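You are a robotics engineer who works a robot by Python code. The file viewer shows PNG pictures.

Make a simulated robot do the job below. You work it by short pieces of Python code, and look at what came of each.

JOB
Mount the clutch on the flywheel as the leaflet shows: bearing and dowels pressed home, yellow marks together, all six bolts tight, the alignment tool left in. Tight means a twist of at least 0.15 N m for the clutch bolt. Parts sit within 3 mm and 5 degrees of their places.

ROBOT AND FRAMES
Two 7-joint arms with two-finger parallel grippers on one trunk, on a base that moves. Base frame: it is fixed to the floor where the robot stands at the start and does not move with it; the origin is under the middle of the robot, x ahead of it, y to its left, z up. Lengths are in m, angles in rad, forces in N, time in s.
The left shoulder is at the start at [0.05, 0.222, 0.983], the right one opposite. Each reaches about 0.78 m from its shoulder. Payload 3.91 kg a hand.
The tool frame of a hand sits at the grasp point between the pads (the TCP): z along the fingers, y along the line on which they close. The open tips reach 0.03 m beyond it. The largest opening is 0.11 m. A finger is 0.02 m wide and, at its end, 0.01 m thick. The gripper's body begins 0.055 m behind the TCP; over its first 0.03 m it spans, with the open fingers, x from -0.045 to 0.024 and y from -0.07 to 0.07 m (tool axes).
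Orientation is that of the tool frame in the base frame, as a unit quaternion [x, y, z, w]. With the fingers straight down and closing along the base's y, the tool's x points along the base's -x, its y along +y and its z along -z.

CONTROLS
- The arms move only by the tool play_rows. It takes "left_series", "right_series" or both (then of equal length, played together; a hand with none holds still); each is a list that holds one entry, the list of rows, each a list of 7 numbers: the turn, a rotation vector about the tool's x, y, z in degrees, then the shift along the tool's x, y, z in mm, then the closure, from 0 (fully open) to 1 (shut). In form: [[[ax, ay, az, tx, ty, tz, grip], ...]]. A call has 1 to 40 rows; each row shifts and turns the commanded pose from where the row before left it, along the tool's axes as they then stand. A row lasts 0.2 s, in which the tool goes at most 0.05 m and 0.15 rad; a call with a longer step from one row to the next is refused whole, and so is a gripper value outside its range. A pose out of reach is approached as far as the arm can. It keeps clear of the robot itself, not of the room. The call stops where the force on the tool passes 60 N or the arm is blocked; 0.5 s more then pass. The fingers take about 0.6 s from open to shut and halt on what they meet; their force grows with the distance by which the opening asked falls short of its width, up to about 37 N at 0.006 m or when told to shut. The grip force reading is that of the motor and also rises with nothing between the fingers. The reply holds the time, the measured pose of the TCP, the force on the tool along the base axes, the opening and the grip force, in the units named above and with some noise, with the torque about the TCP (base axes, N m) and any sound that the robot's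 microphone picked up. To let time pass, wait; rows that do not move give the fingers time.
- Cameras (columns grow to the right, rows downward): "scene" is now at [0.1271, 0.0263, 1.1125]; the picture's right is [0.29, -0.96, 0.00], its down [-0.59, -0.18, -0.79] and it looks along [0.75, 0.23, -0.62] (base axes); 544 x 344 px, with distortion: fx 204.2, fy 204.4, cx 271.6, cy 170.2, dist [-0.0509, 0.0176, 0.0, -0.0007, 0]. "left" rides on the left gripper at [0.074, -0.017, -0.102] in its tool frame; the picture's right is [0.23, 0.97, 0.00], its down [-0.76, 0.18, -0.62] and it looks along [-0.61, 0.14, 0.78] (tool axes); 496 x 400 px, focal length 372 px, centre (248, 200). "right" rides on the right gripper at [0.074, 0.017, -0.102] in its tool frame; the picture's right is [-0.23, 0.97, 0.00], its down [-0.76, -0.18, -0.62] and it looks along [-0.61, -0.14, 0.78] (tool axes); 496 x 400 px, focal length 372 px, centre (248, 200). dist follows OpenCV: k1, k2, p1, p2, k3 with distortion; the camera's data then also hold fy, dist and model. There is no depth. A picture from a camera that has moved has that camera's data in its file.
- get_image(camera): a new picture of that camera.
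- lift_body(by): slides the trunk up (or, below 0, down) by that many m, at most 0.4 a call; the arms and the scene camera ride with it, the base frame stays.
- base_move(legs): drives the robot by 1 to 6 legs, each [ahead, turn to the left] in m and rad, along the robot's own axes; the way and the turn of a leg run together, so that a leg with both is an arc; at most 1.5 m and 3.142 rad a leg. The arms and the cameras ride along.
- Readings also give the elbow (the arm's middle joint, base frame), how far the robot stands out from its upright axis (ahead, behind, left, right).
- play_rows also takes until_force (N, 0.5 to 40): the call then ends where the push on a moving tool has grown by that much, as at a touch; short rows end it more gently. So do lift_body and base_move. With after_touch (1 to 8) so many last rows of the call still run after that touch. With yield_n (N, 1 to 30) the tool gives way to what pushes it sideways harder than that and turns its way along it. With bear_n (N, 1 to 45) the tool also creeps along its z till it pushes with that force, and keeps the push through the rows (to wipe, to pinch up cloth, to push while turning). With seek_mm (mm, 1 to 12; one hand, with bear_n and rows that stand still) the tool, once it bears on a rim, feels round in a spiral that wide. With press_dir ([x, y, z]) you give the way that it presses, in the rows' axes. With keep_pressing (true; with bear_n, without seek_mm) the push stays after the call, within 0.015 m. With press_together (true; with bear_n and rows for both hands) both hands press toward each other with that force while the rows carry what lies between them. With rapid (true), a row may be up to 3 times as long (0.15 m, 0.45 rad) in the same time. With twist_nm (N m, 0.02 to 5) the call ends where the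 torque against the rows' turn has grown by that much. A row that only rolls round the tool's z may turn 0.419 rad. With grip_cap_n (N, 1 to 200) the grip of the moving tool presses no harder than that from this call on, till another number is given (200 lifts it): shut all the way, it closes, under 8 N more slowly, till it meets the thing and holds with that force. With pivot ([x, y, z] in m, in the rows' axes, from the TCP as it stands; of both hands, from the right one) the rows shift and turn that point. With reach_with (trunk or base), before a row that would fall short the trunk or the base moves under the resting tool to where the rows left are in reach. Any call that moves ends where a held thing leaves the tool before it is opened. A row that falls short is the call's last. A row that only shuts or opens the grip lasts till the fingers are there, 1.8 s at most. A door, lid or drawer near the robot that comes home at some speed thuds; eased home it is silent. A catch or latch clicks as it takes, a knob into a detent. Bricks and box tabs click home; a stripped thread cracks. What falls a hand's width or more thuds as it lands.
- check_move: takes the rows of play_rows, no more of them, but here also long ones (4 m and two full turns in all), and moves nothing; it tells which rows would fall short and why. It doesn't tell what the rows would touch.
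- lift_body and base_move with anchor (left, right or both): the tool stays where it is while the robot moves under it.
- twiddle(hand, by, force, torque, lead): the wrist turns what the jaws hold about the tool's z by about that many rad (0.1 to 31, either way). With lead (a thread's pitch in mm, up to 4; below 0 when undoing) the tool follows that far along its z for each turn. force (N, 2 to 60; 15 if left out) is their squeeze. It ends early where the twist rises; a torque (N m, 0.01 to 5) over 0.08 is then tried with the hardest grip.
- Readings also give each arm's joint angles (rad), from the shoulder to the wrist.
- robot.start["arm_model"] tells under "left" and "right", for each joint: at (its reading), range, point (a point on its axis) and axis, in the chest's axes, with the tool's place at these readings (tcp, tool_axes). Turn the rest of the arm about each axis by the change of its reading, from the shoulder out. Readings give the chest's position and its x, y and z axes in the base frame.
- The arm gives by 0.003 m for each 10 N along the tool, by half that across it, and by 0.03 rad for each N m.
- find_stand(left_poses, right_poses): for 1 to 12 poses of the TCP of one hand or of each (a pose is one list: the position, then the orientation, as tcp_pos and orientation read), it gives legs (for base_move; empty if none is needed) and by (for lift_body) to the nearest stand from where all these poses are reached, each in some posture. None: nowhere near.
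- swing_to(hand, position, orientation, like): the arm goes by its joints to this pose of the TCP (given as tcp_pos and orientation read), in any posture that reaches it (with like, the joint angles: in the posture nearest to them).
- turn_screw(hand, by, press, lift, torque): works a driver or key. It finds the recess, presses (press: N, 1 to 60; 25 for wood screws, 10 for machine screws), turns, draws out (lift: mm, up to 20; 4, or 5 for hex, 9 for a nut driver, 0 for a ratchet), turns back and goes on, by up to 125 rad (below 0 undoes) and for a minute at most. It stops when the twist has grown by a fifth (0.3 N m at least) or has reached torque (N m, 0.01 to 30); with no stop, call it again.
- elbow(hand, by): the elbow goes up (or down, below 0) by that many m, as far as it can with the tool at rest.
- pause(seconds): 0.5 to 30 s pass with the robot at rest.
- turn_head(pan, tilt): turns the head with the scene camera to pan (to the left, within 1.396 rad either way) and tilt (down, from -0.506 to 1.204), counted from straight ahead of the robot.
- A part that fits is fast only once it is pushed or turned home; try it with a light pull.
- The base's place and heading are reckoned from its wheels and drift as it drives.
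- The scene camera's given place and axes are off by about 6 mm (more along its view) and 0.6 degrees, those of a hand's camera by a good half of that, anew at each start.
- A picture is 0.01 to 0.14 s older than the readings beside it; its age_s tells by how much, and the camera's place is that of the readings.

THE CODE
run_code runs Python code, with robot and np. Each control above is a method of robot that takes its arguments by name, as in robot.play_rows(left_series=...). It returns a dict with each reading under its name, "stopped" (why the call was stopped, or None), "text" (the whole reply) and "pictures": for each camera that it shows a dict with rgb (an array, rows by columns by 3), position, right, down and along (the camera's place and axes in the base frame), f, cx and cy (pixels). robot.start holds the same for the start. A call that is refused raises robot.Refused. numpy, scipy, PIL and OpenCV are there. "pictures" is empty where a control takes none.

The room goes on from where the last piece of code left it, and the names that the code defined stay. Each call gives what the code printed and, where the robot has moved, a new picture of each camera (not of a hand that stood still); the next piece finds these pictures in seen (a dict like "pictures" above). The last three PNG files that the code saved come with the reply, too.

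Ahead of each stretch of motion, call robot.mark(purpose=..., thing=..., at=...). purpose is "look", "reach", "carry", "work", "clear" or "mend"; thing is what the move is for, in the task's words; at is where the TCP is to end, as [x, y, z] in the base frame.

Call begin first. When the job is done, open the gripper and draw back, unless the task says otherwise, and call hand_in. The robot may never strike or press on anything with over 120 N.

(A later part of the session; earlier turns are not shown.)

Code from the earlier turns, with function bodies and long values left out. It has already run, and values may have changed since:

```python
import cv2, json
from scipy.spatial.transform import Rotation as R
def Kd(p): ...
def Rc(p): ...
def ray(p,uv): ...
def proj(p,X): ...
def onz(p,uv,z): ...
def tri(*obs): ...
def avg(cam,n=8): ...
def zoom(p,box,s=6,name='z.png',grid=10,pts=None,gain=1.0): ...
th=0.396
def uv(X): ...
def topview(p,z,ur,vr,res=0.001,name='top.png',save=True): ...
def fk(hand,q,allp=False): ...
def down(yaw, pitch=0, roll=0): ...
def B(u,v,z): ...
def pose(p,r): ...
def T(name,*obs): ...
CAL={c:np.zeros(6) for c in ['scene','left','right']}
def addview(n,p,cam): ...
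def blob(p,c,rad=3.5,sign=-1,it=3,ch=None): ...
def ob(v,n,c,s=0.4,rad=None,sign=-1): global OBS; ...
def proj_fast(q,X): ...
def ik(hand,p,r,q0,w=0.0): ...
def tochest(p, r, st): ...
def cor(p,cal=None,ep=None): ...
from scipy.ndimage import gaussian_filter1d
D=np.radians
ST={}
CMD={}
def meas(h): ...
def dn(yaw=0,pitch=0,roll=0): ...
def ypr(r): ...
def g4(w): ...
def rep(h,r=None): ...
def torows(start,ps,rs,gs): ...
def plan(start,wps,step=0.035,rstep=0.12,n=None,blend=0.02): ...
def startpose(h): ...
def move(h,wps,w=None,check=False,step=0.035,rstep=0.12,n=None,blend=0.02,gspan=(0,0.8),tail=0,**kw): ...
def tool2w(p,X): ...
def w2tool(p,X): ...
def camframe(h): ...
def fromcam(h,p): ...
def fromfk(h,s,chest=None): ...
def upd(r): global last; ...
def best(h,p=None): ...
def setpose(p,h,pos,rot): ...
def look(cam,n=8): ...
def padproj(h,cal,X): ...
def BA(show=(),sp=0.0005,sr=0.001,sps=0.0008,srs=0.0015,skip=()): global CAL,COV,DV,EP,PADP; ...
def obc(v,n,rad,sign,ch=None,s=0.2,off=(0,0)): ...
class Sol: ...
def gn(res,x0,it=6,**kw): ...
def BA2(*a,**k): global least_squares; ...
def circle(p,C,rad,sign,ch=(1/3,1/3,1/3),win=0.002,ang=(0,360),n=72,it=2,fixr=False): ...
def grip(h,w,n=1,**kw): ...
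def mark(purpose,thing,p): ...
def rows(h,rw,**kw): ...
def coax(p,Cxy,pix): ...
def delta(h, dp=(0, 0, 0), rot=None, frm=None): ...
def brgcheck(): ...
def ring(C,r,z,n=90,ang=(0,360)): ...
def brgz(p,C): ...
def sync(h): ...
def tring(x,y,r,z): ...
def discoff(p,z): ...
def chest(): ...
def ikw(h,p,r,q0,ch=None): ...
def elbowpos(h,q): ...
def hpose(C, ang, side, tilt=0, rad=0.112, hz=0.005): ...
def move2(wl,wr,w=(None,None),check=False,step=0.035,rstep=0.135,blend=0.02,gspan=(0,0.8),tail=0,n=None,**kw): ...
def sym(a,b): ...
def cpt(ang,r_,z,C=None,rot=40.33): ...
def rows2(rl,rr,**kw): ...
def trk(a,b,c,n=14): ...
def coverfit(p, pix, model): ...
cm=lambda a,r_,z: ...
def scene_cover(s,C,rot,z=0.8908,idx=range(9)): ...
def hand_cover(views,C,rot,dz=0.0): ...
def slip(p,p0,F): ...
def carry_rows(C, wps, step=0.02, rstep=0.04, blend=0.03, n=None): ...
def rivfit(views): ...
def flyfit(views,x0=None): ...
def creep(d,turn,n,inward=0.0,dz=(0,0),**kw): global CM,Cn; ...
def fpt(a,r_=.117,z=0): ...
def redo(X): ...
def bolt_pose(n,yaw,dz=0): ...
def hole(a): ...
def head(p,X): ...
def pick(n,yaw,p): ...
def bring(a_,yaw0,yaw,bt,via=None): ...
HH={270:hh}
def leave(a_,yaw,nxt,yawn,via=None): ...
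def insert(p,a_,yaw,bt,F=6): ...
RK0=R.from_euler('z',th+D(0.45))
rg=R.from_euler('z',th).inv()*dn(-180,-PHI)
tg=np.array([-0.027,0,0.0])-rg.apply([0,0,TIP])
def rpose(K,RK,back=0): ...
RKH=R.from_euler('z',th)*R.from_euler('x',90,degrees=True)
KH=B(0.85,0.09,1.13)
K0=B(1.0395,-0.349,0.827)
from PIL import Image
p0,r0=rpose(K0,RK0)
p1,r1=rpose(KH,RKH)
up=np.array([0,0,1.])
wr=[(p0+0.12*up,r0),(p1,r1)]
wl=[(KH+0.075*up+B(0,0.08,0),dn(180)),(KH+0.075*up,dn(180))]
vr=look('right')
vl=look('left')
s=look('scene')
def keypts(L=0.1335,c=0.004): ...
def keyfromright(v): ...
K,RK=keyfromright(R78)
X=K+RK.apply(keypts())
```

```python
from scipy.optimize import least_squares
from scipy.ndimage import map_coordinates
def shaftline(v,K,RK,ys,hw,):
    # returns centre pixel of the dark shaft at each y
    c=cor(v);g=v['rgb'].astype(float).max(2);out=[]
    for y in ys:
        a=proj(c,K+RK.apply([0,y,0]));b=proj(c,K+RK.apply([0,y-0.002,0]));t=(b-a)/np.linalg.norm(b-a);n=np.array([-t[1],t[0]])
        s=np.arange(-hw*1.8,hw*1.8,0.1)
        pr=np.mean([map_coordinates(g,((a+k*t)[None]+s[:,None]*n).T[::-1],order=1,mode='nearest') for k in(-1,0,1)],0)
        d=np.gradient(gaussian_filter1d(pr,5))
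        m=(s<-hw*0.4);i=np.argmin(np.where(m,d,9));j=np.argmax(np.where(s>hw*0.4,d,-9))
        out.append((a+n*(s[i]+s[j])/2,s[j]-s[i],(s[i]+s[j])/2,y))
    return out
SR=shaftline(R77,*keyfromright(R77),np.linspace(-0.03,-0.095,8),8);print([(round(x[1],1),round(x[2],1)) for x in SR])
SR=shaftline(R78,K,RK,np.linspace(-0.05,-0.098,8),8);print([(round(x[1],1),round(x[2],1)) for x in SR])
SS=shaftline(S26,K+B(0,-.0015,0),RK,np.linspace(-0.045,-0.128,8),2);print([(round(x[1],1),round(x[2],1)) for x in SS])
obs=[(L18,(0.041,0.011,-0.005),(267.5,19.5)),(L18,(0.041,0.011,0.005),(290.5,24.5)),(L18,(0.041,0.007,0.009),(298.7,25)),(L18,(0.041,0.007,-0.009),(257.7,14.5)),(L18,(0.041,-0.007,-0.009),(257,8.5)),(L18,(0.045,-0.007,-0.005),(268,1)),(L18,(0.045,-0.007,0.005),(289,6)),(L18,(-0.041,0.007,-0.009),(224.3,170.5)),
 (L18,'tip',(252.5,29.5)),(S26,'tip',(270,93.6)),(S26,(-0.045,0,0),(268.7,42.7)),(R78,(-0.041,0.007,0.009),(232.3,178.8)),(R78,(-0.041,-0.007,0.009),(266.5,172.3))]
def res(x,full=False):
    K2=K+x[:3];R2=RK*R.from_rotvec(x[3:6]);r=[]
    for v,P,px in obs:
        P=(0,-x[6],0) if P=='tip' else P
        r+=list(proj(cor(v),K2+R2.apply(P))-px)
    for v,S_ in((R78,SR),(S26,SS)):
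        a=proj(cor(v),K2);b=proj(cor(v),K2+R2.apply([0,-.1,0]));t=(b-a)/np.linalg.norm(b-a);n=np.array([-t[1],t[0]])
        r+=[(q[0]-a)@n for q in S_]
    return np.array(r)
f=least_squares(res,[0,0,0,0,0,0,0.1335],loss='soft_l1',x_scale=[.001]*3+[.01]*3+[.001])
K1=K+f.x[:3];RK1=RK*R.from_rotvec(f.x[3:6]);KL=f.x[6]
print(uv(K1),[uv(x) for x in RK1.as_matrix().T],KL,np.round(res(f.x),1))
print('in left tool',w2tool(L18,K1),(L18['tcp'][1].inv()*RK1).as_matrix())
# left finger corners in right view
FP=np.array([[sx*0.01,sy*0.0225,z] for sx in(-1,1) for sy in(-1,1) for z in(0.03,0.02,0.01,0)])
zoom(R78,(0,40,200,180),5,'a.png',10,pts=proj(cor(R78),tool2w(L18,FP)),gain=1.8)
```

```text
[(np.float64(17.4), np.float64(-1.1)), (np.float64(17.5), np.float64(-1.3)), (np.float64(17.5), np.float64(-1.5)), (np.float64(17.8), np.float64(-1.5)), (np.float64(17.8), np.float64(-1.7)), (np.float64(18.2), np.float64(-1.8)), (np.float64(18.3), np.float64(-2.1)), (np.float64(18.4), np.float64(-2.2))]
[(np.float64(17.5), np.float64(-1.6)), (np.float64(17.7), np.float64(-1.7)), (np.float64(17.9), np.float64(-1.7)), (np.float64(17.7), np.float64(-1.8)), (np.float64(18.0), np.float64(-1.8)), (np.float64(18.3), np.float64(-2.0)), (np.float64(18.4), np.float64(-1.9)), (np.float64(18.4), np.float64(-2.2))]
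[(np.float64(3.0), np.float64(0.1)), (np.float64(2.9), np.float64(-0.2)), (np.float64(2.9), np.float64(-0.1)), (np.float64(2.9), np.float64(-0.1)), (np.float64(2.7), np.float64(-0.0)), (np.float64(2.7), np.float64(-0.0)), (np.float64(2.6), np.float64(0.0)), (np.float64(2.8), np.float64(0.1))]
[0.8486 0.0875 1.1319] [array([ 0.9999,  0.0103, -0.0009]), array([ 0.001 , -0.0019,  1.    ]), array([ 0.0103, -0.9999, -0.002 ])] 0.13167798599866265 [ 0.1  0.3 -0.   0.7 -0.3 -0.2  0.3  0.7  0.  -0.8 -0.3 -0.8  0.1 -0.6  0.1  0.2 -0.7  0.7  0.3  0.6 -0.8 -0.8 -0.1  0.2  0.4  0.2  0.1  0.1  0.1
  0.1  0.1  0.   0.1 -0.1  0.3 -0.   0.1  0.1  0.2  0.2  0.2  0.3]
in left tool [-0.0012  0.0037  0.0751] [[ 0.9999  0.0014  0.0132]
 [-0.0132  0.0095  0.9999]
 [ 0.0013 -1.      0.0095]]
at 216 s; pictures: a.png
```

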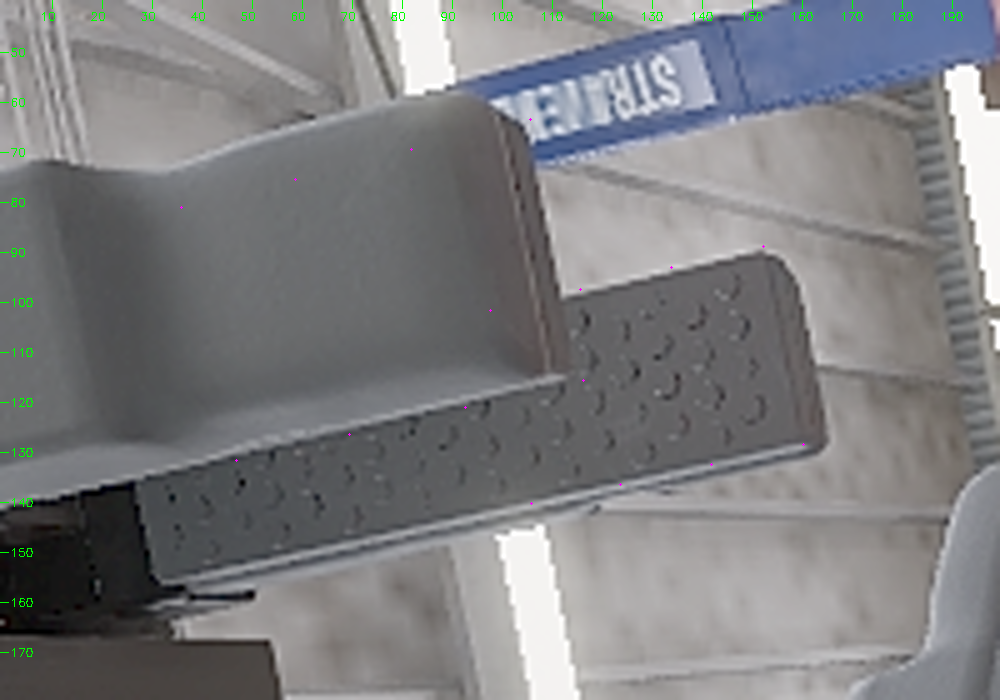

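```python
RLK=R.from_matrix(np.array([[1,0,0],[0,0,-1],[0,1,0]],float))  # tool axes in key frame
rl=RK1*RLK;print(ypr(rl),[uv(x) for x in rl.as_matrix().T])
pl=K1+0.001*up
mark('reach','hex key handle',pl)
CMD['left']=L18['tcp']
move('left',[(pl+0.04*up,rl),(pl,rl)],w=0.036,step=0.018)
vr=look('right');vl=look('left')
Image.fromarray(vr['rgb'].astype(np.uint8)).resize((992,800)).save('a.png')
Image.fromarray(vl['rgb'].astype(np.uint8)).resize((992,800)).save('b.png')
print('in left tool',w2tool(vl,K1),(vl['tcp'][1].inv()*RK1).as_matrix())
```

```text
[-179.41    0.05   -0.11] [array([ 0.9999,  0.0103, -0.0009]), array([ 0.0103, -0.9999, -0.002 ]), array([-0.001 ,  0.0019, -1.    ])]
left t 217.3 uvz [0.8467 0.0882 1.1339] ypr [-179.73    0.09   -0.14] F [-0.7  0.2 -0.6] T [0.03 0.01 0.01] w 0.0348 gf 0.1 stop None ["left joints allow a turn about the tool's z of: [3.84, -2.443]", 'stops so far: 1']
   err mm [-1.9  0.7  1. ] deg 0.32 q [2.004, 0.093, -1.777, 1.129, -1.115, 1.62, 0.915]
view R79 [0.8035 0.063  1.1313] [145.34   0.18 -89.88] [[0.4, -0.1, 0.1], [-0.4, -0.4, 0.3], [-0.0, 0.5, -0.3]]
view L19 [0.8473 0.0884 1.1338] [-179.66    0.05   -0.2 ] [[-0.6, -0.2, 0.1], [-0.2, 0.1, -0.5], [0.9, 0.1, 0.4]]
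in left tool [0.0013 0.0009 0.0019] [[ 1.      0.0001  0.0043]
 [-0.0043 -0.0015  1.    ]
 [ 0.0001 -1.     -0.0015]]
at 217 s; pictures: scene, left, a.png, b.png
```

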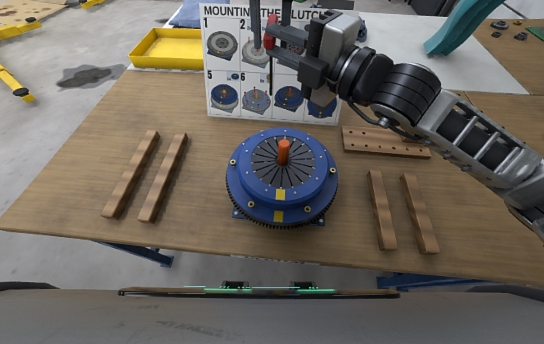

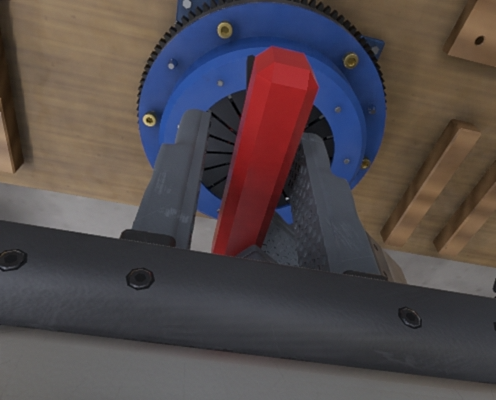

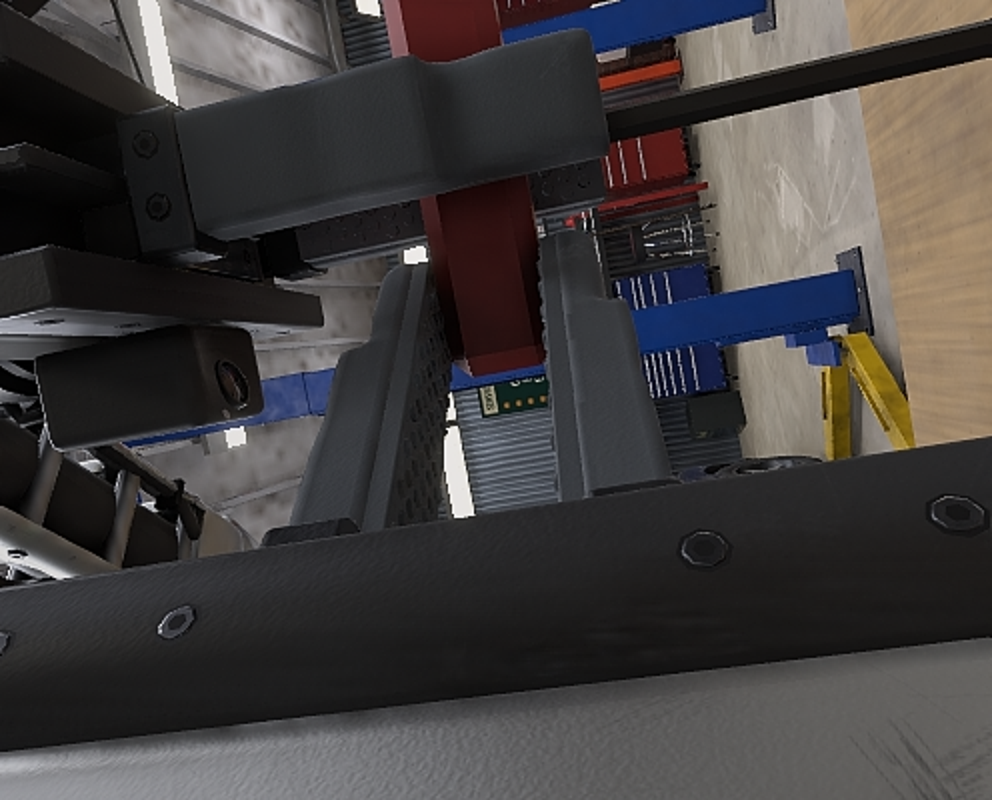

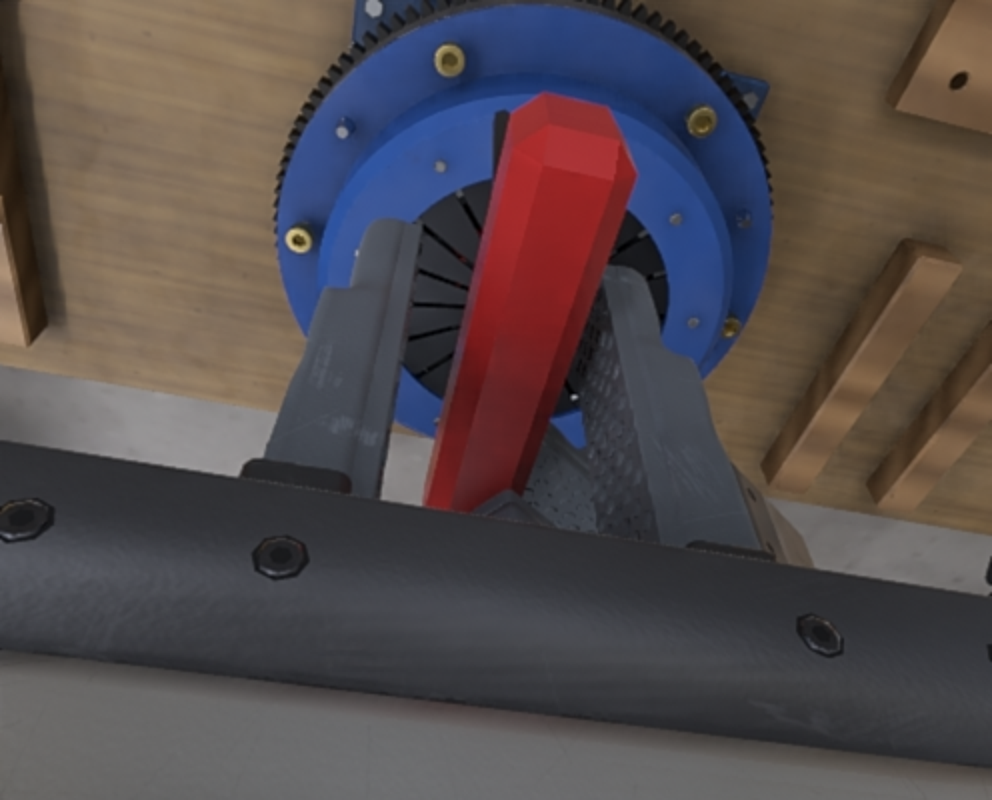

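```python
rows('left',[[0,0,0,1.3,0.9,2.0,g4(0.028)],[0,0,0,0,0,0,1.0]],grip_cap_n=200)
rep('right')
vr=look('right');vl=look('left')
FP=np.array([[sx*0.01,sy*0.009,z] for sx in(-1,1) for sy in(1,) for z in(0.03,0.02,0.01,0,-.01,-.02,-.03)]+[[0,0,z] for z in np.arange(0.035,0.131,0.01)])
zoom(vr,(120,0,496,180),3,'a.png',20,pts=proj(cor(vr),tool2w(vl,FP)),gain=1.8)
zoom(vl,(200,30,330,160),6,'b.png',10,pts=proj(cor(vl),tool2w(vl,RLK.inv().apply(keypts(0.131)))),gain=1.3)
print('in left tool',w2tool(vl,K1),(vl['tcp'][1].inv()*RK1).as_matrix())
```

```text
left t 218.0 uvz [0.8492 0.0869 1.1327] ypr [-179.73    0.22   -0.05] F [-0.2  1.   2. ] T [-0.02  0.1  -0.02] w 0.0173 gf 37.0 stop None ["left joints allow a turn about the tool's z of: [3.84, -2.443]", 'stops so far: 1']
right t 218.0 uvz [0.8024 0.063  1.1298] ypr [145.45   0.14 -89.82] F [-0.8  0.3 -4. ] T [-0.01  0.05 -0.02] w 0.0214 gf 36.6 stop None ["left joints allow a turn about the tool's z of: [3.84, -2.443]", 'stops so far: 1']
view R80 [0.8029 0.063  1.1307] [145.37   0.19 -89.85] [[-0.5, 0.0, -0.9], [-0.1, -0.7, 0.7], [0.6, 0.7, 0.2]]
view L20 [0.8489 0.0875 1.1323] [-179.72    0.17   -0.12] [[0.3, -0.7, 0.4], [-0.3, 1.4, 0.0], [0.0, -0.8, -0.4]]
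in left tool [-0.0004 -0.      0.0005] [[ 1.     -0.0021  0.0054]
 [-0.0054 -0.0001  1.    ]
 [-0.0021 -1.     -0.0001]]
at 218 s; pictures: scene, left, a.png, b.png
```

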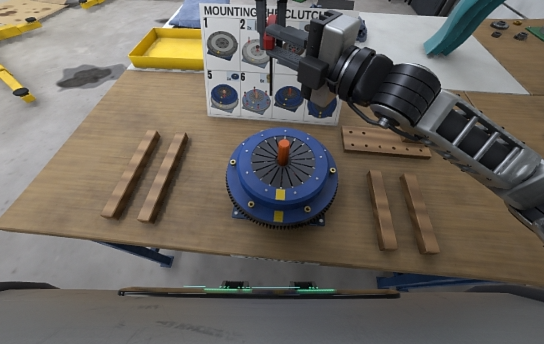

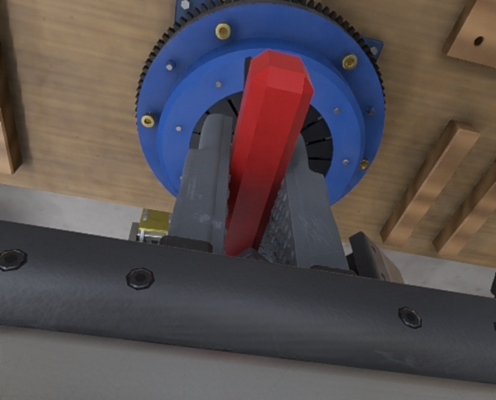

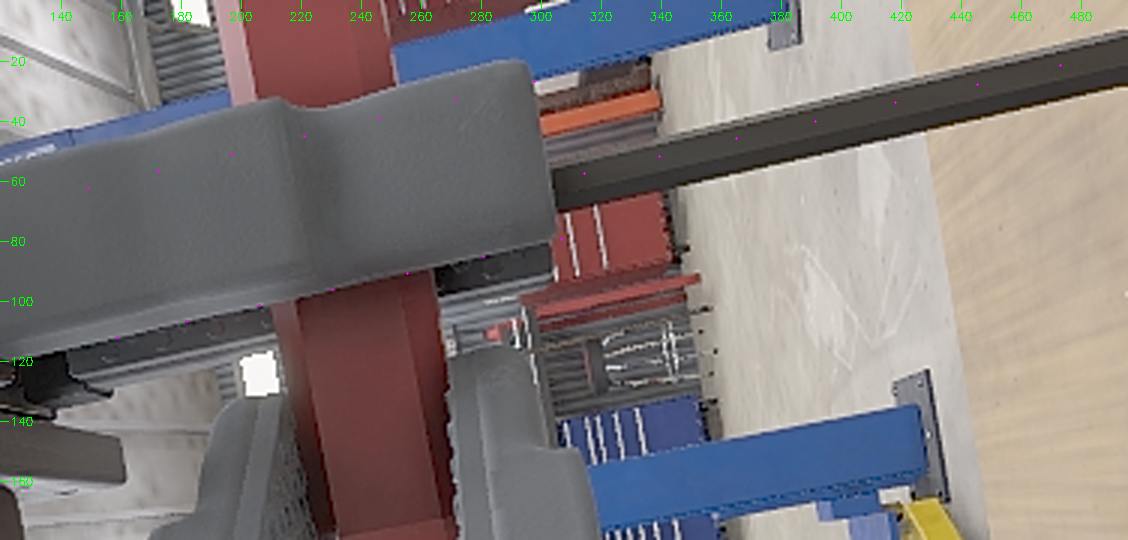

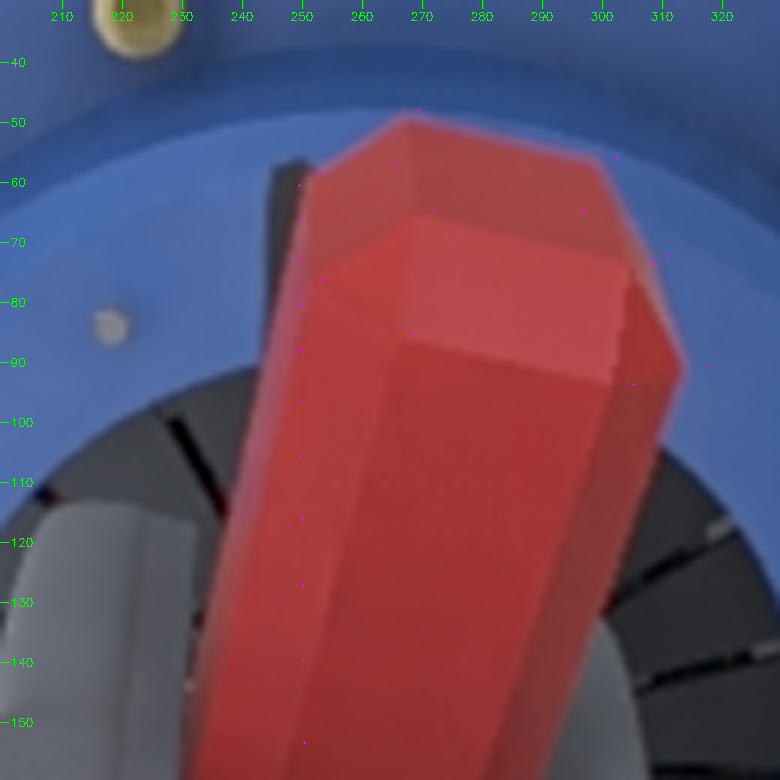

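```python
KP=B(0.87,-0.28,1.05);RKP=R.from_euler('z',th+D(12))*R.from_euler('x',D(58))
pp,rp=rpose(KP,RKP)
print(uv(pp),ypr(rp))
for a in (30,90,150,210,270,330):
    X=np.array(HH[a]).copy();X[2]=0.892
    print(a,uv(X),padproj('right',CAL['right'],rp.inv().apply(X-pp)))
a,b=R80['tcp']
wr=[(a-b.apply([0,0,0.06]),b),(pp,rp)]
move('right',wr,w=0.06,check=True)
print({k:v for k,v in ST.items() if 'elbow' in k})
```

```text
[ 0.8304 -0.3109  1.0638] [161.3  -17.69 -62.89]
30 [0.8323 0.1057 0.892 ] [230.8252 127.6161]
90 [0.7308 0.1646 0.892 ] [223.592  186.7149]
150 [0.631  0.1048 0.892 ] [243.5166 250.6347]
210 [ 0.6312 -0.0109  0.892 ] [278.6741 275.2847]
270 [ 0.7324 -0.0689  0.892 ] [297.2947 213.9231]
330 [ 0.833  -0.0095  0.892 ] [266.5242 127.3678]
14 every row is in reach
{'left_elbow': [0.4909, 0.5305, 1.3006], 'right_elbow': [0.6999, -0.0902, 1.0304]}
at 218 s; pictures: scene
```

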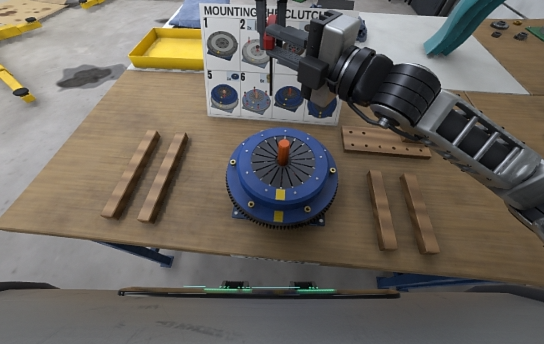

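```python
mark('clear','hex key',pp)
HO_R=R80['tcp'];HO_L=L20['tcp']
s0=R80['tcp'];ps,rs=plan(s0,wr,0.035,0.12,None,0.02);n=len(ps)
gs=np.r_[np.full(4,g4(0.036)),np.linspace(g4(0.036),g4(0.06),n-4)]
rw=[[0,0,0,0,0,0,g4(0.036)]]+torows(s0,ps,rs,gs)
CMD['right']=s0
rows('right',rw)
rep('left')
vr=look('right');vl=look('left');s=look('scene')
AX=np.array([[0,0,z] for z in np.arange(0.041,0.132,0.01)])
zoom(vr,(100,40,330,260),4,'a.png',20,pts=proj(cor(vr),tool2w(vl,AX)),gain=1.3)
zoom(vl,(200,30,330,160),6,'b.png',10,pts=proj(cor(vl),tool2w(vl,RLK.inv().apply(keypts(0.131)))),gain=1.3)
zoom(s,(245,5,305,105),8,'c.png',10,pts=proj(cor(s),tool2w(vl,AX)),gain=1.3)
print({k:v for k,v in ST.items() if 'elbow' in k})
```

```text
right t 222.9 uvz [ 0.8299 -0.3133  1.0626] ypr [161.18 -18.17 -63.12] F [-0.6  0.7 -0.1] T [ 0.02  0.02 -0.01] w 0.0605 gf 0.1 stop None ["right joints allow a turn about the tool's z of: [3.142, -3.316]", 'stops so far: 1']
left t 222.9 uvz [0.8499 0.0872 1.1305] ypr [-179.73    0.09   -0.14] F [-0.3  0.3 -0.4] T [ 0.    0.01 -0.02] w 0.0173 gf 36.7 stop None ["right joints allow a turn about the tool's z of: [3.142, -3.316]", 'stops so far: 1']
view R81 [ 0.8303 -0.3134  1.0627] [161.09 -18.25 -63.12] [[-0.4, 0.2, -0.1], [0.2, -0.7, -0.3], [0.1, 0.5, 0.4]]
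view L21 [0.8494 0.0878 1.1304] [-179.69   -0.     -0.18] [[0.5, -0.6, 0.1], [-0.9, 1.1, -1.2], [0.4, -0.6, 1.1]]
view S27
{'left_elbow': [0.4909, 0.5305, 1.3006], 'right_elbow': [0.607, -0.2377, 1.0873]}
at 223 s; pictures: scene, right, a.png, b.png, c.png
```

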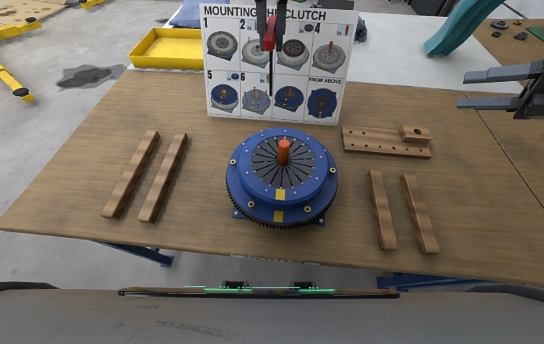

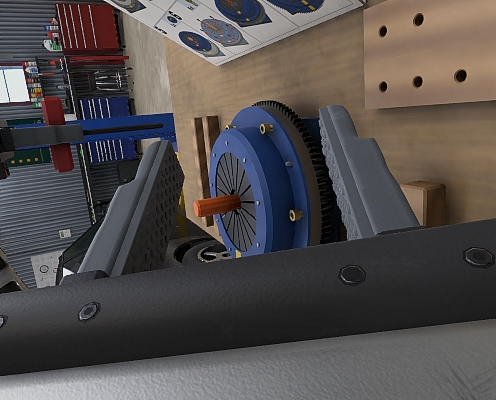

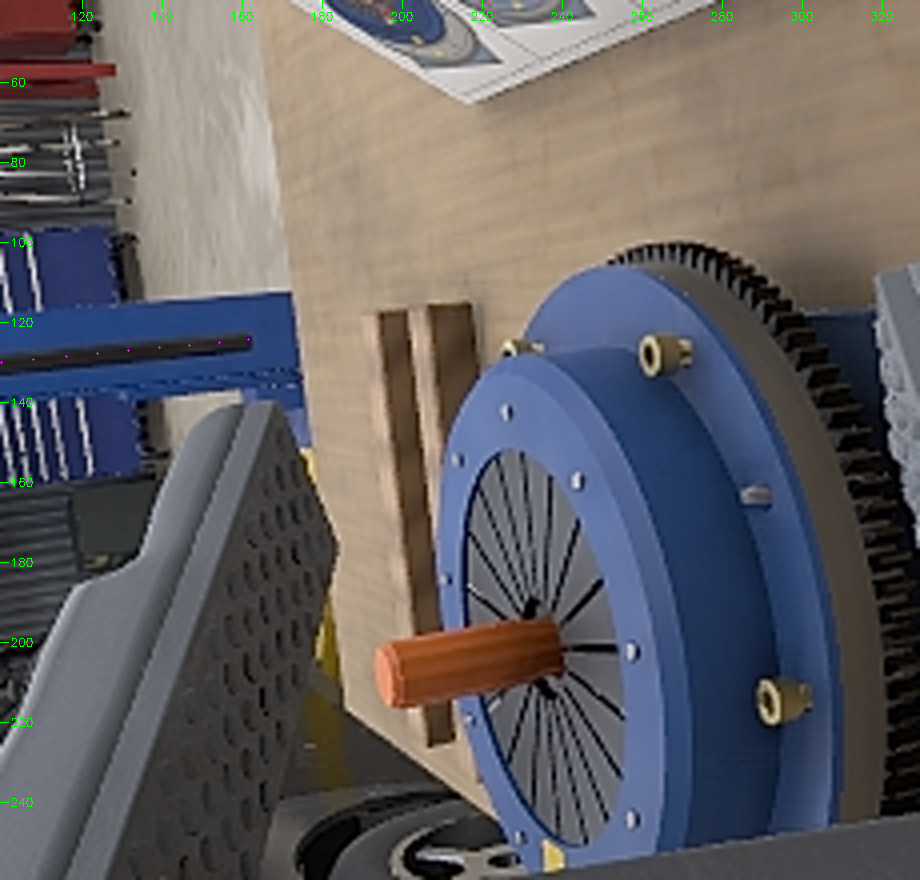

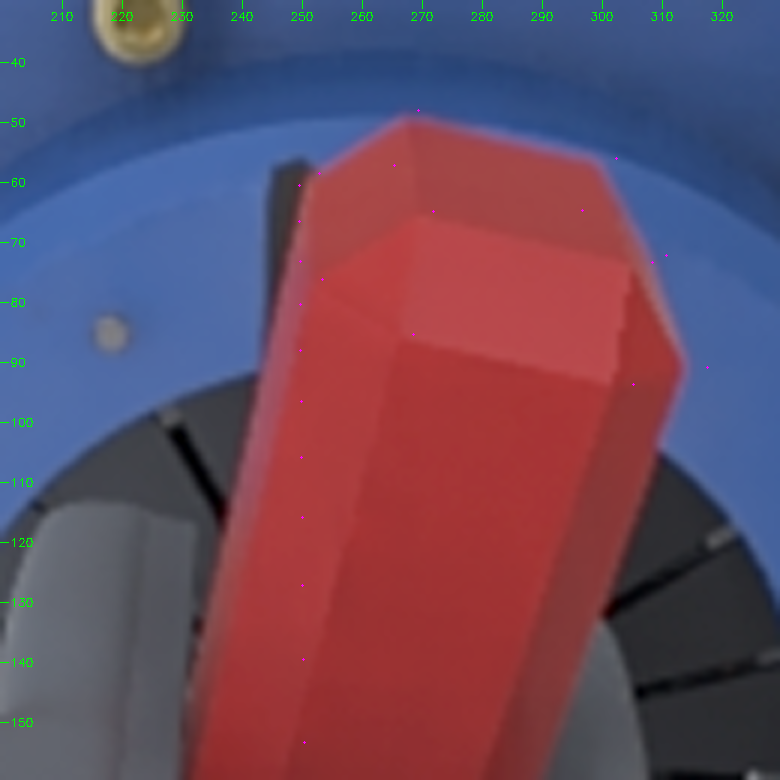

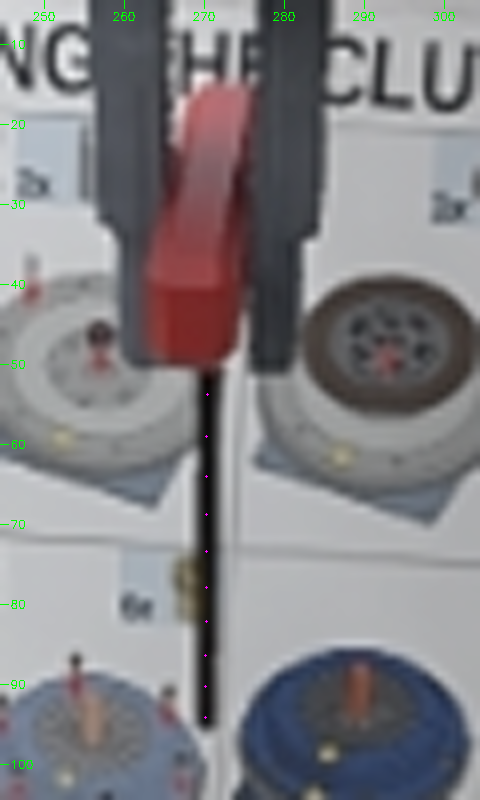

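```python
def tile(v,Xs,hw=14,s=12,name='a.png',rad=0.0062,extra=None,gain=1.2,cols=3):
    T=[]
    for X in Xs:
        c=proj(cor(v),X);an=np.linspace(0,2*np.pi,12,endpoint=False)
        P=proj(cor(v),np.vstack([X+rad*np.c_[np.cos(an),np.sin(an),0*an],X]+([extra] if extra is not None else [])))
        M=np.array([[s,0,-(c[0]-hw)*s],[0,s,-(c[1]-hw)*s]],float)
        im=cv2.warpAffine((255*(v['rgb']/255.)**(1/gain)).astype(np.uint8),M,(2*hw*s,2*hw*s),flags=cv2.INTER_CUBIC).copy()
        for i,q in enumerate(P): cv2.circle(im,tuple(int(round(t)) for t in (q-c+hw)*s),2,(255,0,255) if i<13 else (0,255,0),-1)
        T.append(im)
    if name is None: return T
    while len(T)%cols: T.append(T[0]*0)
    Image.fromarray(np.vstack([np.hstack(T[i:i+cols]) for i in range(0,len(T),cols)])).save(name)
AN=(30,90,150,210,270,330)
HT={a:np.r_[np.array(HH[a])[:2],0.8945] for a in AN}
tile(L19,[HT[a] for a in (30,90,270,330)],name='a.png',cols=4,s=10)
tile(R81,[HT[a] for a in (30,270,330)],name='b.png')
tile(S27,[HT[a] for a in (90,150,210,270)],name='c.png',hw=8,s=17,cols=4)
```

```text
at 223 s; pictures: a.png, b.png, c.png
```

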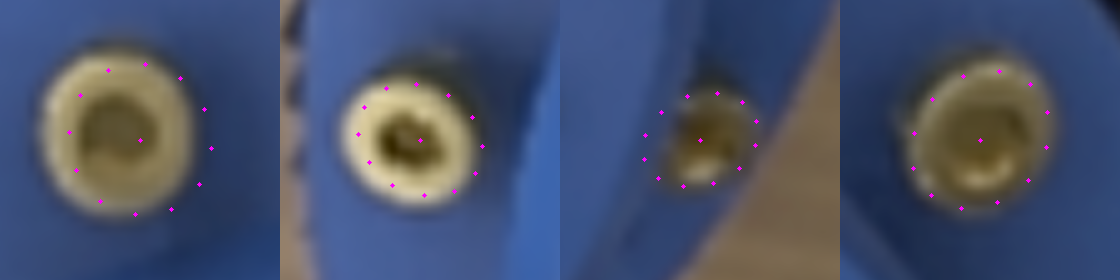

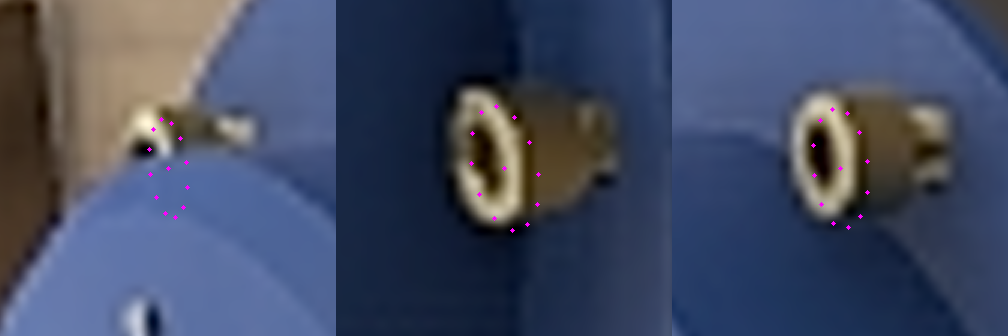

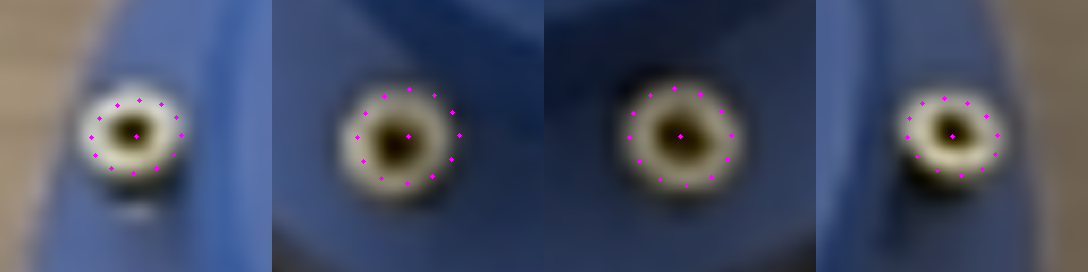

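```python
KL=0.131
def off(v,X,d): return proj(cor(v),X)+np.array(d)
X,e=tri((cor(L19),off(L19,HT[330],(0.1,-0.4))),(cor(R81),off(R81,HT[330],(-1.5,-0.9))));print(uv(X),e);HT[330]=X
X,e=tri((cor(S27),off(S27,HT[270],(0,-0.3))),(cor(R81),off(R81,HT[270],(-1.5,-0.9))));print(uv(X),e);HT[270]=X
X,e=tri((cor(S27),off(S27,HT[90],(-0.2,-0.3))),(cor(L19),off(L19,HT[90],(-1.2,0.1))));print(uv(X),e);HT[90]=X
HT[30]=onz(cor(L19),off(L19,HT[30],(-2.2,-0.4)),0.8955);HT[150]=onz(cor(S27),off(S27,HT[150],(-0.8,0.4)),0.8955);HT[210]=onz(cor(S27),off(S27,HT[210],(0,0)),0.8955)
print({a:uv(HT[a]) for a in AN})
T=HT[330]+up*(KL+0.007)
mark('carry','hex key to clutch bolt',T)
CMD['left']=L21['tcp']
move('left',[(T+0.04*up,dn(180)),(T,dn(180))],step=0.025)
def views(a):
    global vl,vr,vs
    vl=look('left');vr=look('right');vs=look('scene')
    tip=tool2w(vl,[0,0,KL]);print('tip',uv(tip),'tip-head mm',uv(tip-HT[a])*1000)
    ex=np.array([tip,tool2w(vl,[0,0,KL-0.005]),tool2w(vl,[0,0,KL-0.01])])
    T_=tile(vl,[HT[a]],24,8,None,extra=ex)+tile(vr,[HT[a]],16,12,None,extra=ex)+tile(vs,[HT[a]],12,16,None,extra=ex)
    Image.fromarray(np.hstack(T_)).save('a.png')
views(330)
```

```text
[ 0.8341 -0.0088  0.8963] [array([ 0.1, -0.3]), array([-0. ,  0.2])]
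[ 0.7331 -0.0684  0.8957] [array([-0.1, -0.3]), array([0.3, 0.4])]
[0.731  0.1653 0.8954] [array([-0.1, -0. ]), array([0.3, 0. ])]
{30: array([0.8325, 0.1076, 0.8955]), 90: array([0.731 , 0.1653, 0.8954]), 150: array([0.6296, 0.1062, 0.8955]), 210: array([ 0.6308, -0.0107,  0.8955]), 270: array([ 0.7331, -0.0684,  0.8957]), 330: array([ 0.8341, -0.0088,  0.8963])}
left t 224.9 uvz [ 0.8337 -0.0104  1.0368] ypr [-179.73    0.16    0.2 ] F [-0.3  0.7  0. ] T [-0.02 -0.   -0.01] w 0.0173 gf 36.6 stop None ["left joints allow a turn about the tool's z of: [4.014, -2.094]", 'stops so far: 1']
   err mm [-0.3 -1.6  2.5] deg 0.37 q [1.859, -0.169, -1.869, 1.028, -1.141, 1.433, 1.037]
view L22 [ 0.8339 -0.0103  1.0364] [-179.69    0.08    0.19] [[-0.2, -0.1, 0.4], [-0.4, -0.3, -0.3], [0.6, 0.4, -0.1]]
view R82 [ 0.8302 -0.3131  1.0626] [161.08 -18.26 -63.13] [[-0.3, -0.0, 0.1], [0.4, -0.8, -0.2], [-0.0, 0.8, 0.1]]
view S28
tip [ 0.8337 -0.0107  0.9054] tip-head mm [-0.3345 -1.9142  9.1815]
at 225 s; pictures: scene, left, a.png
```

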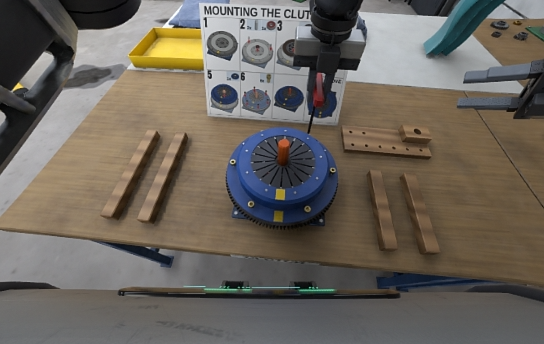

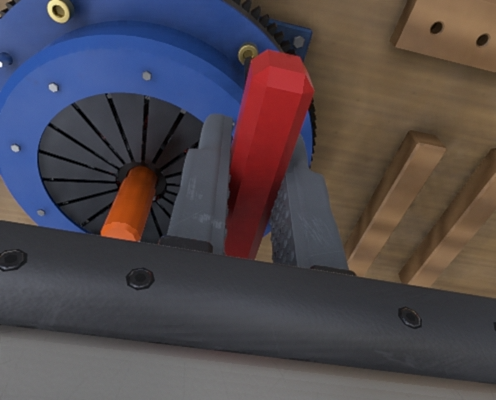

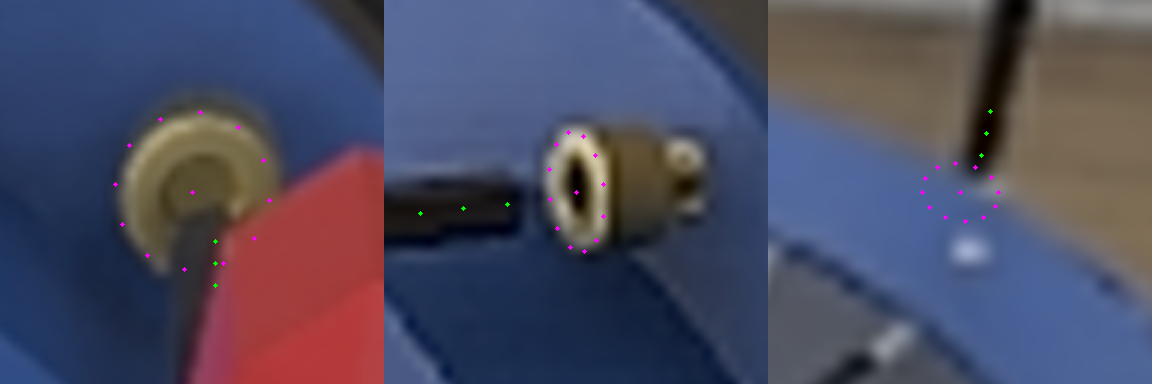

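```python
mark('work','clutch bolt',HT[330]+up*(KL-0.01))
rows('left',[[0,0,0,0.3,-1.3,3.0]])
def screw(by=50,press=10,lift=5,torque=0.3):
    r=robot.turn_screw(hand='left',by=by,press=press,lift=lift,torque=torque);upd(r);CMD.clear();rep('left');print(r['text']);return r
r=screw()
views(330)
```

```text
left t 225.5 uvz [ 0.8341 -0.0083  1.0331] ypr [-179.73    0.18    0.31] F [-0.1 -0.6 -0.8] T [-0.02 -0.04  0.01] w 0.0173 gf 36.9 stop None ["left joints allow a turn about the tool's z of: [4.014, -2.094]", 'stops so far: 1']
left t 286.6 uvz [ 0.8338 -0.0079  1.0267] ypr [-14.09  -0.24  -0.1 ] F [-0.1 -0.1 -1.1] T [-0.01 -0.02  0.03] w 0.0173 gf 37.0 stop None ['stops so far: 1', 'turned: 15.813']
clock: 286.6
left_tcp_pos: [0.7723, 0.3143, 1.0267]
left_orientation: [-0.075, 0.997, -0.001, -0.002]
left_ft_force: [-0.1, -0.1, -1.1]
left_torque: [0.0, -0.02, 0.03]
left_gripper_width: 0.0173
left_grasp_force: 37.0
left_joint angles: [1.679, -0.138, -1.604, 1.037, -1.45, 1.587, -2.307]
left_elbow: [0.5391, 0.4826, 1.211]
right_tcp_pos: [0.886, 0.0309, 1.0631]
right_orientation: [0.838, 0.111, 0.118, -0.521]
right_ft_force: [0.3, -1.0, 0.5]
right_torque: [-0.01, -0.02, -0.02]
right_gripper_width: 0.0605
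right_grasp_force: 0.0
right_joint angles: [-0.065, 1.232, 0.298, 1.607, -0.923, 1.23, 0.098]
right_elbow: [0.606, -0.2405, 1.0847]
trunk travel left (down, up): [-0.423, 0.06]
robot x, y, heading: [0.3128, 0.1772, 0.49]
stands out: [0.518, 0.293, 0.293, 0.598]
chest position: [0.3134, 0.178, 1.1797]
chest axes: [[0.8829, 0.4696, 0.0001], [-0.4696, 0.8829, -0.0001], [-0.0001, 0.0, 1.0]]
head pan, tilt: [0.002, 0.998]
stops so far: 1
turned: 15.813
view L23 [ 0.8338 -0.0086  1.0268] [-14.09  -0.29  -0.08] [[-0.1, 0.7, -0.1], [0.1, -0.3, 0.1], [-0.1, -0.4, -0.0]]
view R83 [ 0.8294 -0.3132  1.0628] [161.11 -18.26 -63.11] [[-0.1, -0.0, 0.3], [-0.2, -0.3, 0.4], [0.3, 0.3, -0.6]]
view S29
tip [ 0.8331 -0.0086  0.8958] tip-head mm [-0.9163  0.2108 -0.4932]
at 287 s; pictures: scene, left, a.png
```

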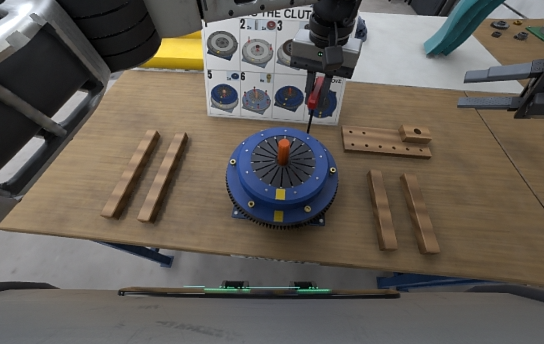

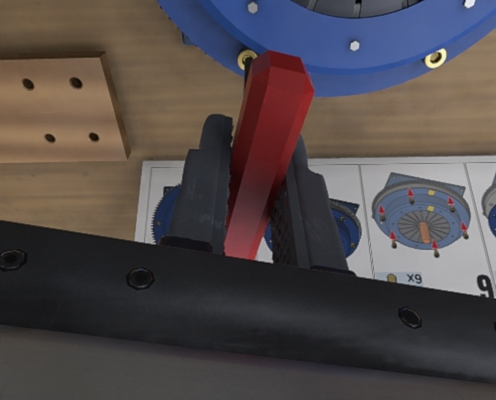

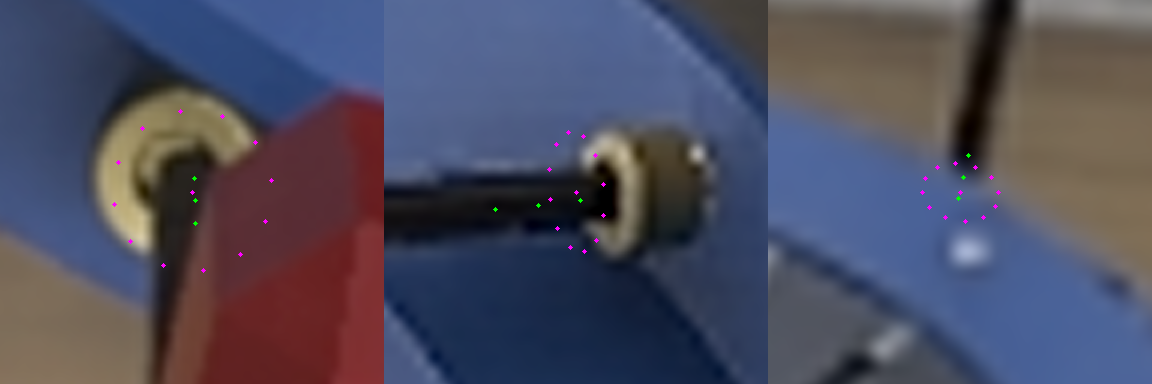

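```python
r=screw()
HT[330]=np.r_[tool2w(L23,[0,0,KL])[:2],0.8895]
views(330)
```

```text
left t 320.2 uvz [ 0.8335 -0.0101  1.0189] ypr [21.11 -0.26 -0.02] F [-0.  -0.3  0.9] T [-0.01 -0.03  0.01] w 0.0173 gf 36.9 stop the twist has grown ['stops so far: 1', 'turned: 9.896', 'stopped: the twist has grown']
clock: 320.2
left_tcp_pos: [0.7729, 0.3122, 1.0189]
left_orientation: [-0.373, 0.928, -0.001, -0.002]
left_ft_force: [0.1, -0.3, 0.9]
left_torque: [0.0, -0.03, 0.01]
left_gripper_width: 0.0173
left_grasp_force: 36.9
left_joint angles: [1.66, -0.141, -1.6, 1.033, -1.47, 1.581, -1.695]
left_elbow: [0.5382, 0.4826, 1.2042]
right_tcp_pos: [0.8859, 0.0309, 1.0629]
right_orientation: [0.838, 0.11, 0.118, -0.521]
right_ft_force: [-0.5, 0.0, 0.1]
right_torque: [0.01, 0.03, -0.04]
right_gripper_width: 0.0605
right_grasp_force: 0.0
right_joint angles: [-0.063, 1.232, 0.3, 1.607, -0.922, 1.23, 0.099]
right_elbow: [0.606, -0.2405, 1.0847]
trunk travel left (down, up): [-0.421, 0.061]
robot x, y, heading: [0.3128, 0.1772, 0.49]
stands out: [0.518, 0.293, 0.293, 0.598]
chest position: [0.3128, 0.1775, 1.1795]
chest axes: [[0.8829, 0.4696, 0.0002], [-0.4696, 0.8829, -0.0001], [-0.0002, 0.0, 1.0]]
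head pan, tilt: [0.002, 1.0]
stops so far: 1
turned: 9.896
stopped: the twist has grown
view L24 [ 0.8335 -0.0098  1.0187] [21.04 -0.29  0.01] [[0.0, -0.3, 0.2], [-0.5, 0.8, -1.2], [0.5, -0.5, 1.0]]
view R84 [ 0.8293 -0.3133  1.0632] [161.04 -18.28 -63.18] [[-0.0, 0.1, -0.3], [-0.1, -0.2, -0.2], [0.1, 0.0, 0.5]]
view S30
tip [ 0.8329 -0.01    0.8877] tip-head mm [-0.2801 -1.3885 -1.8199]
at 320 s; pictures: scene, left, a.png
```

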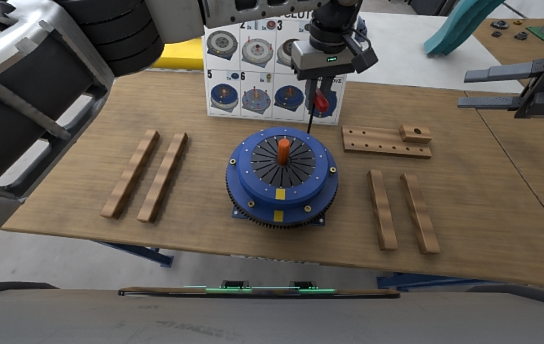

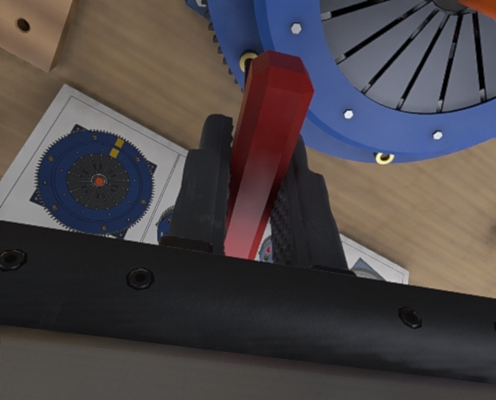

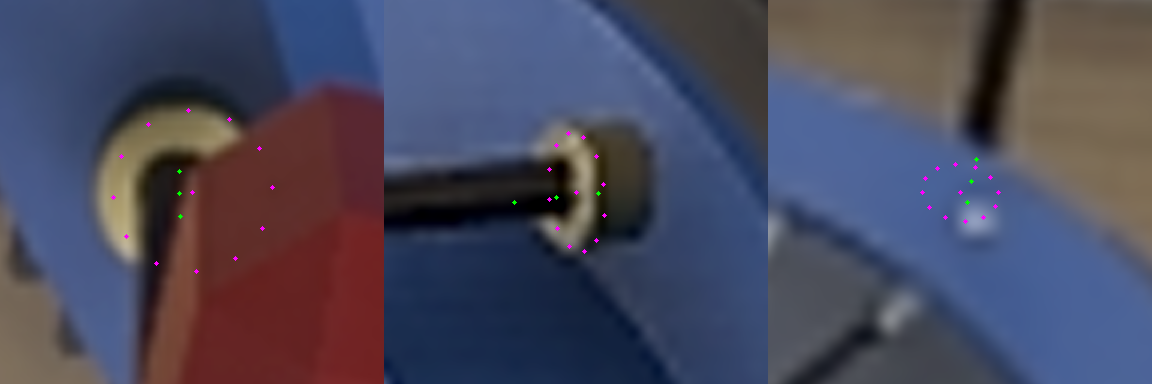

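```python
r=rows('left',[[0,0,0,0,0,0]]*2+[[0,0,1.5,0,0,0]]*16,bear_n=8,twist_nm=0.25)
print(r['text'])
views(330)
```

```text
left t 322.3 uvz [ 0.8325 -0.0097  1.0186] ypr [14.76  0.11 -0.04] F [-0.5 -0.4 -0.8] T [0.01 0.02 0.08] w 0.0173 gf 36.9 stop stopped in row 8 (left hand): the torque grew by the amount asked; the commanded pose is now the measured one ["left joints allow a turn about the tool's z of: [1.047, -4.887]", 'stops so far: 1', 'stopped in row 8 (left hand): the torque grew by the amount asked; the commanded pose is now the measured one']
clock: 322.3
left_tcp_pos: [0.7718, 0.3122, 1.0186]
left_orientation: [-0.321, 0.947, 0.0, 0.001]
left_ft_force: [-0.3, -0.6, -0.8]
left_torque: [0.0, 0.02, 0.08]
left_gripper_width: 0.0173
left_grasp_force: 36.9
left_joint angles: [1.66, -0.136, -1.599, 1.049, -1.475, 1.578, -1.794]
left_elbow: [0.5391, 0.4808, 1.2021]
right_tcp_pos: [0.886, 0.0309, 1.0628]
right_orientation: [0.838, 0.11, 0.118, -0.521]
right_ft_force: [0.0, 0.0, -0.6]
right_torque: [0.0, 0.0, 0.0]
right_gripper_width: 0.0605
right_grasp_force: 0.1
right_joint angles: [-0.063, 1.232, 0.3, 1.607, -0.922, 1.23, 0.099]
right_elbow: [0.606, -0.2405, 1.0847]
left joints allow a turn about the tool's z of: [1.047, -4.887]
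trunk travel left (down, up): [-0.421, 0.061]
robot x, y, heading: [0.3128, 0.1772, 0.49]
stands out: [0.515, 0.293, 0.293, 0.599]
chest position: [0.3129, 0.1775, 1.1795]
chest axes: [[0.8829, 0.4696, 0.0001], [-0.4696, 0.8829, 0.0], [-0.0001, -0.0001, 1.0]]
head pan, tilt: [0.002, 1.0]
stops so far: 1
stopped in row 8 (left hand): the torque grew by the amount asked; the commanded pose is now the measured one
view L25 [ 0.8324 -0.0102  1.0185] [14.74  0.01 -0.09] [[0.1, 0.5, 0.1], [-0.2, -0.2, -1.2], [0.1, -0.3, 1.1]]
view R85 [ 0.8293 -0.3134  1.0631] [161.04 -18.28 -63.18] [[0.0, 0.2, -0.3], [-0.1, -0.2, -0.2], [0.1, 0.1, 0.5]]
view S31
tip [ 0.8325 -0.0104  0.8875] tip-head mm [-0.6728 -1.7684 -1.9916]
at 322 s; pictures: scene, left, a.png
```

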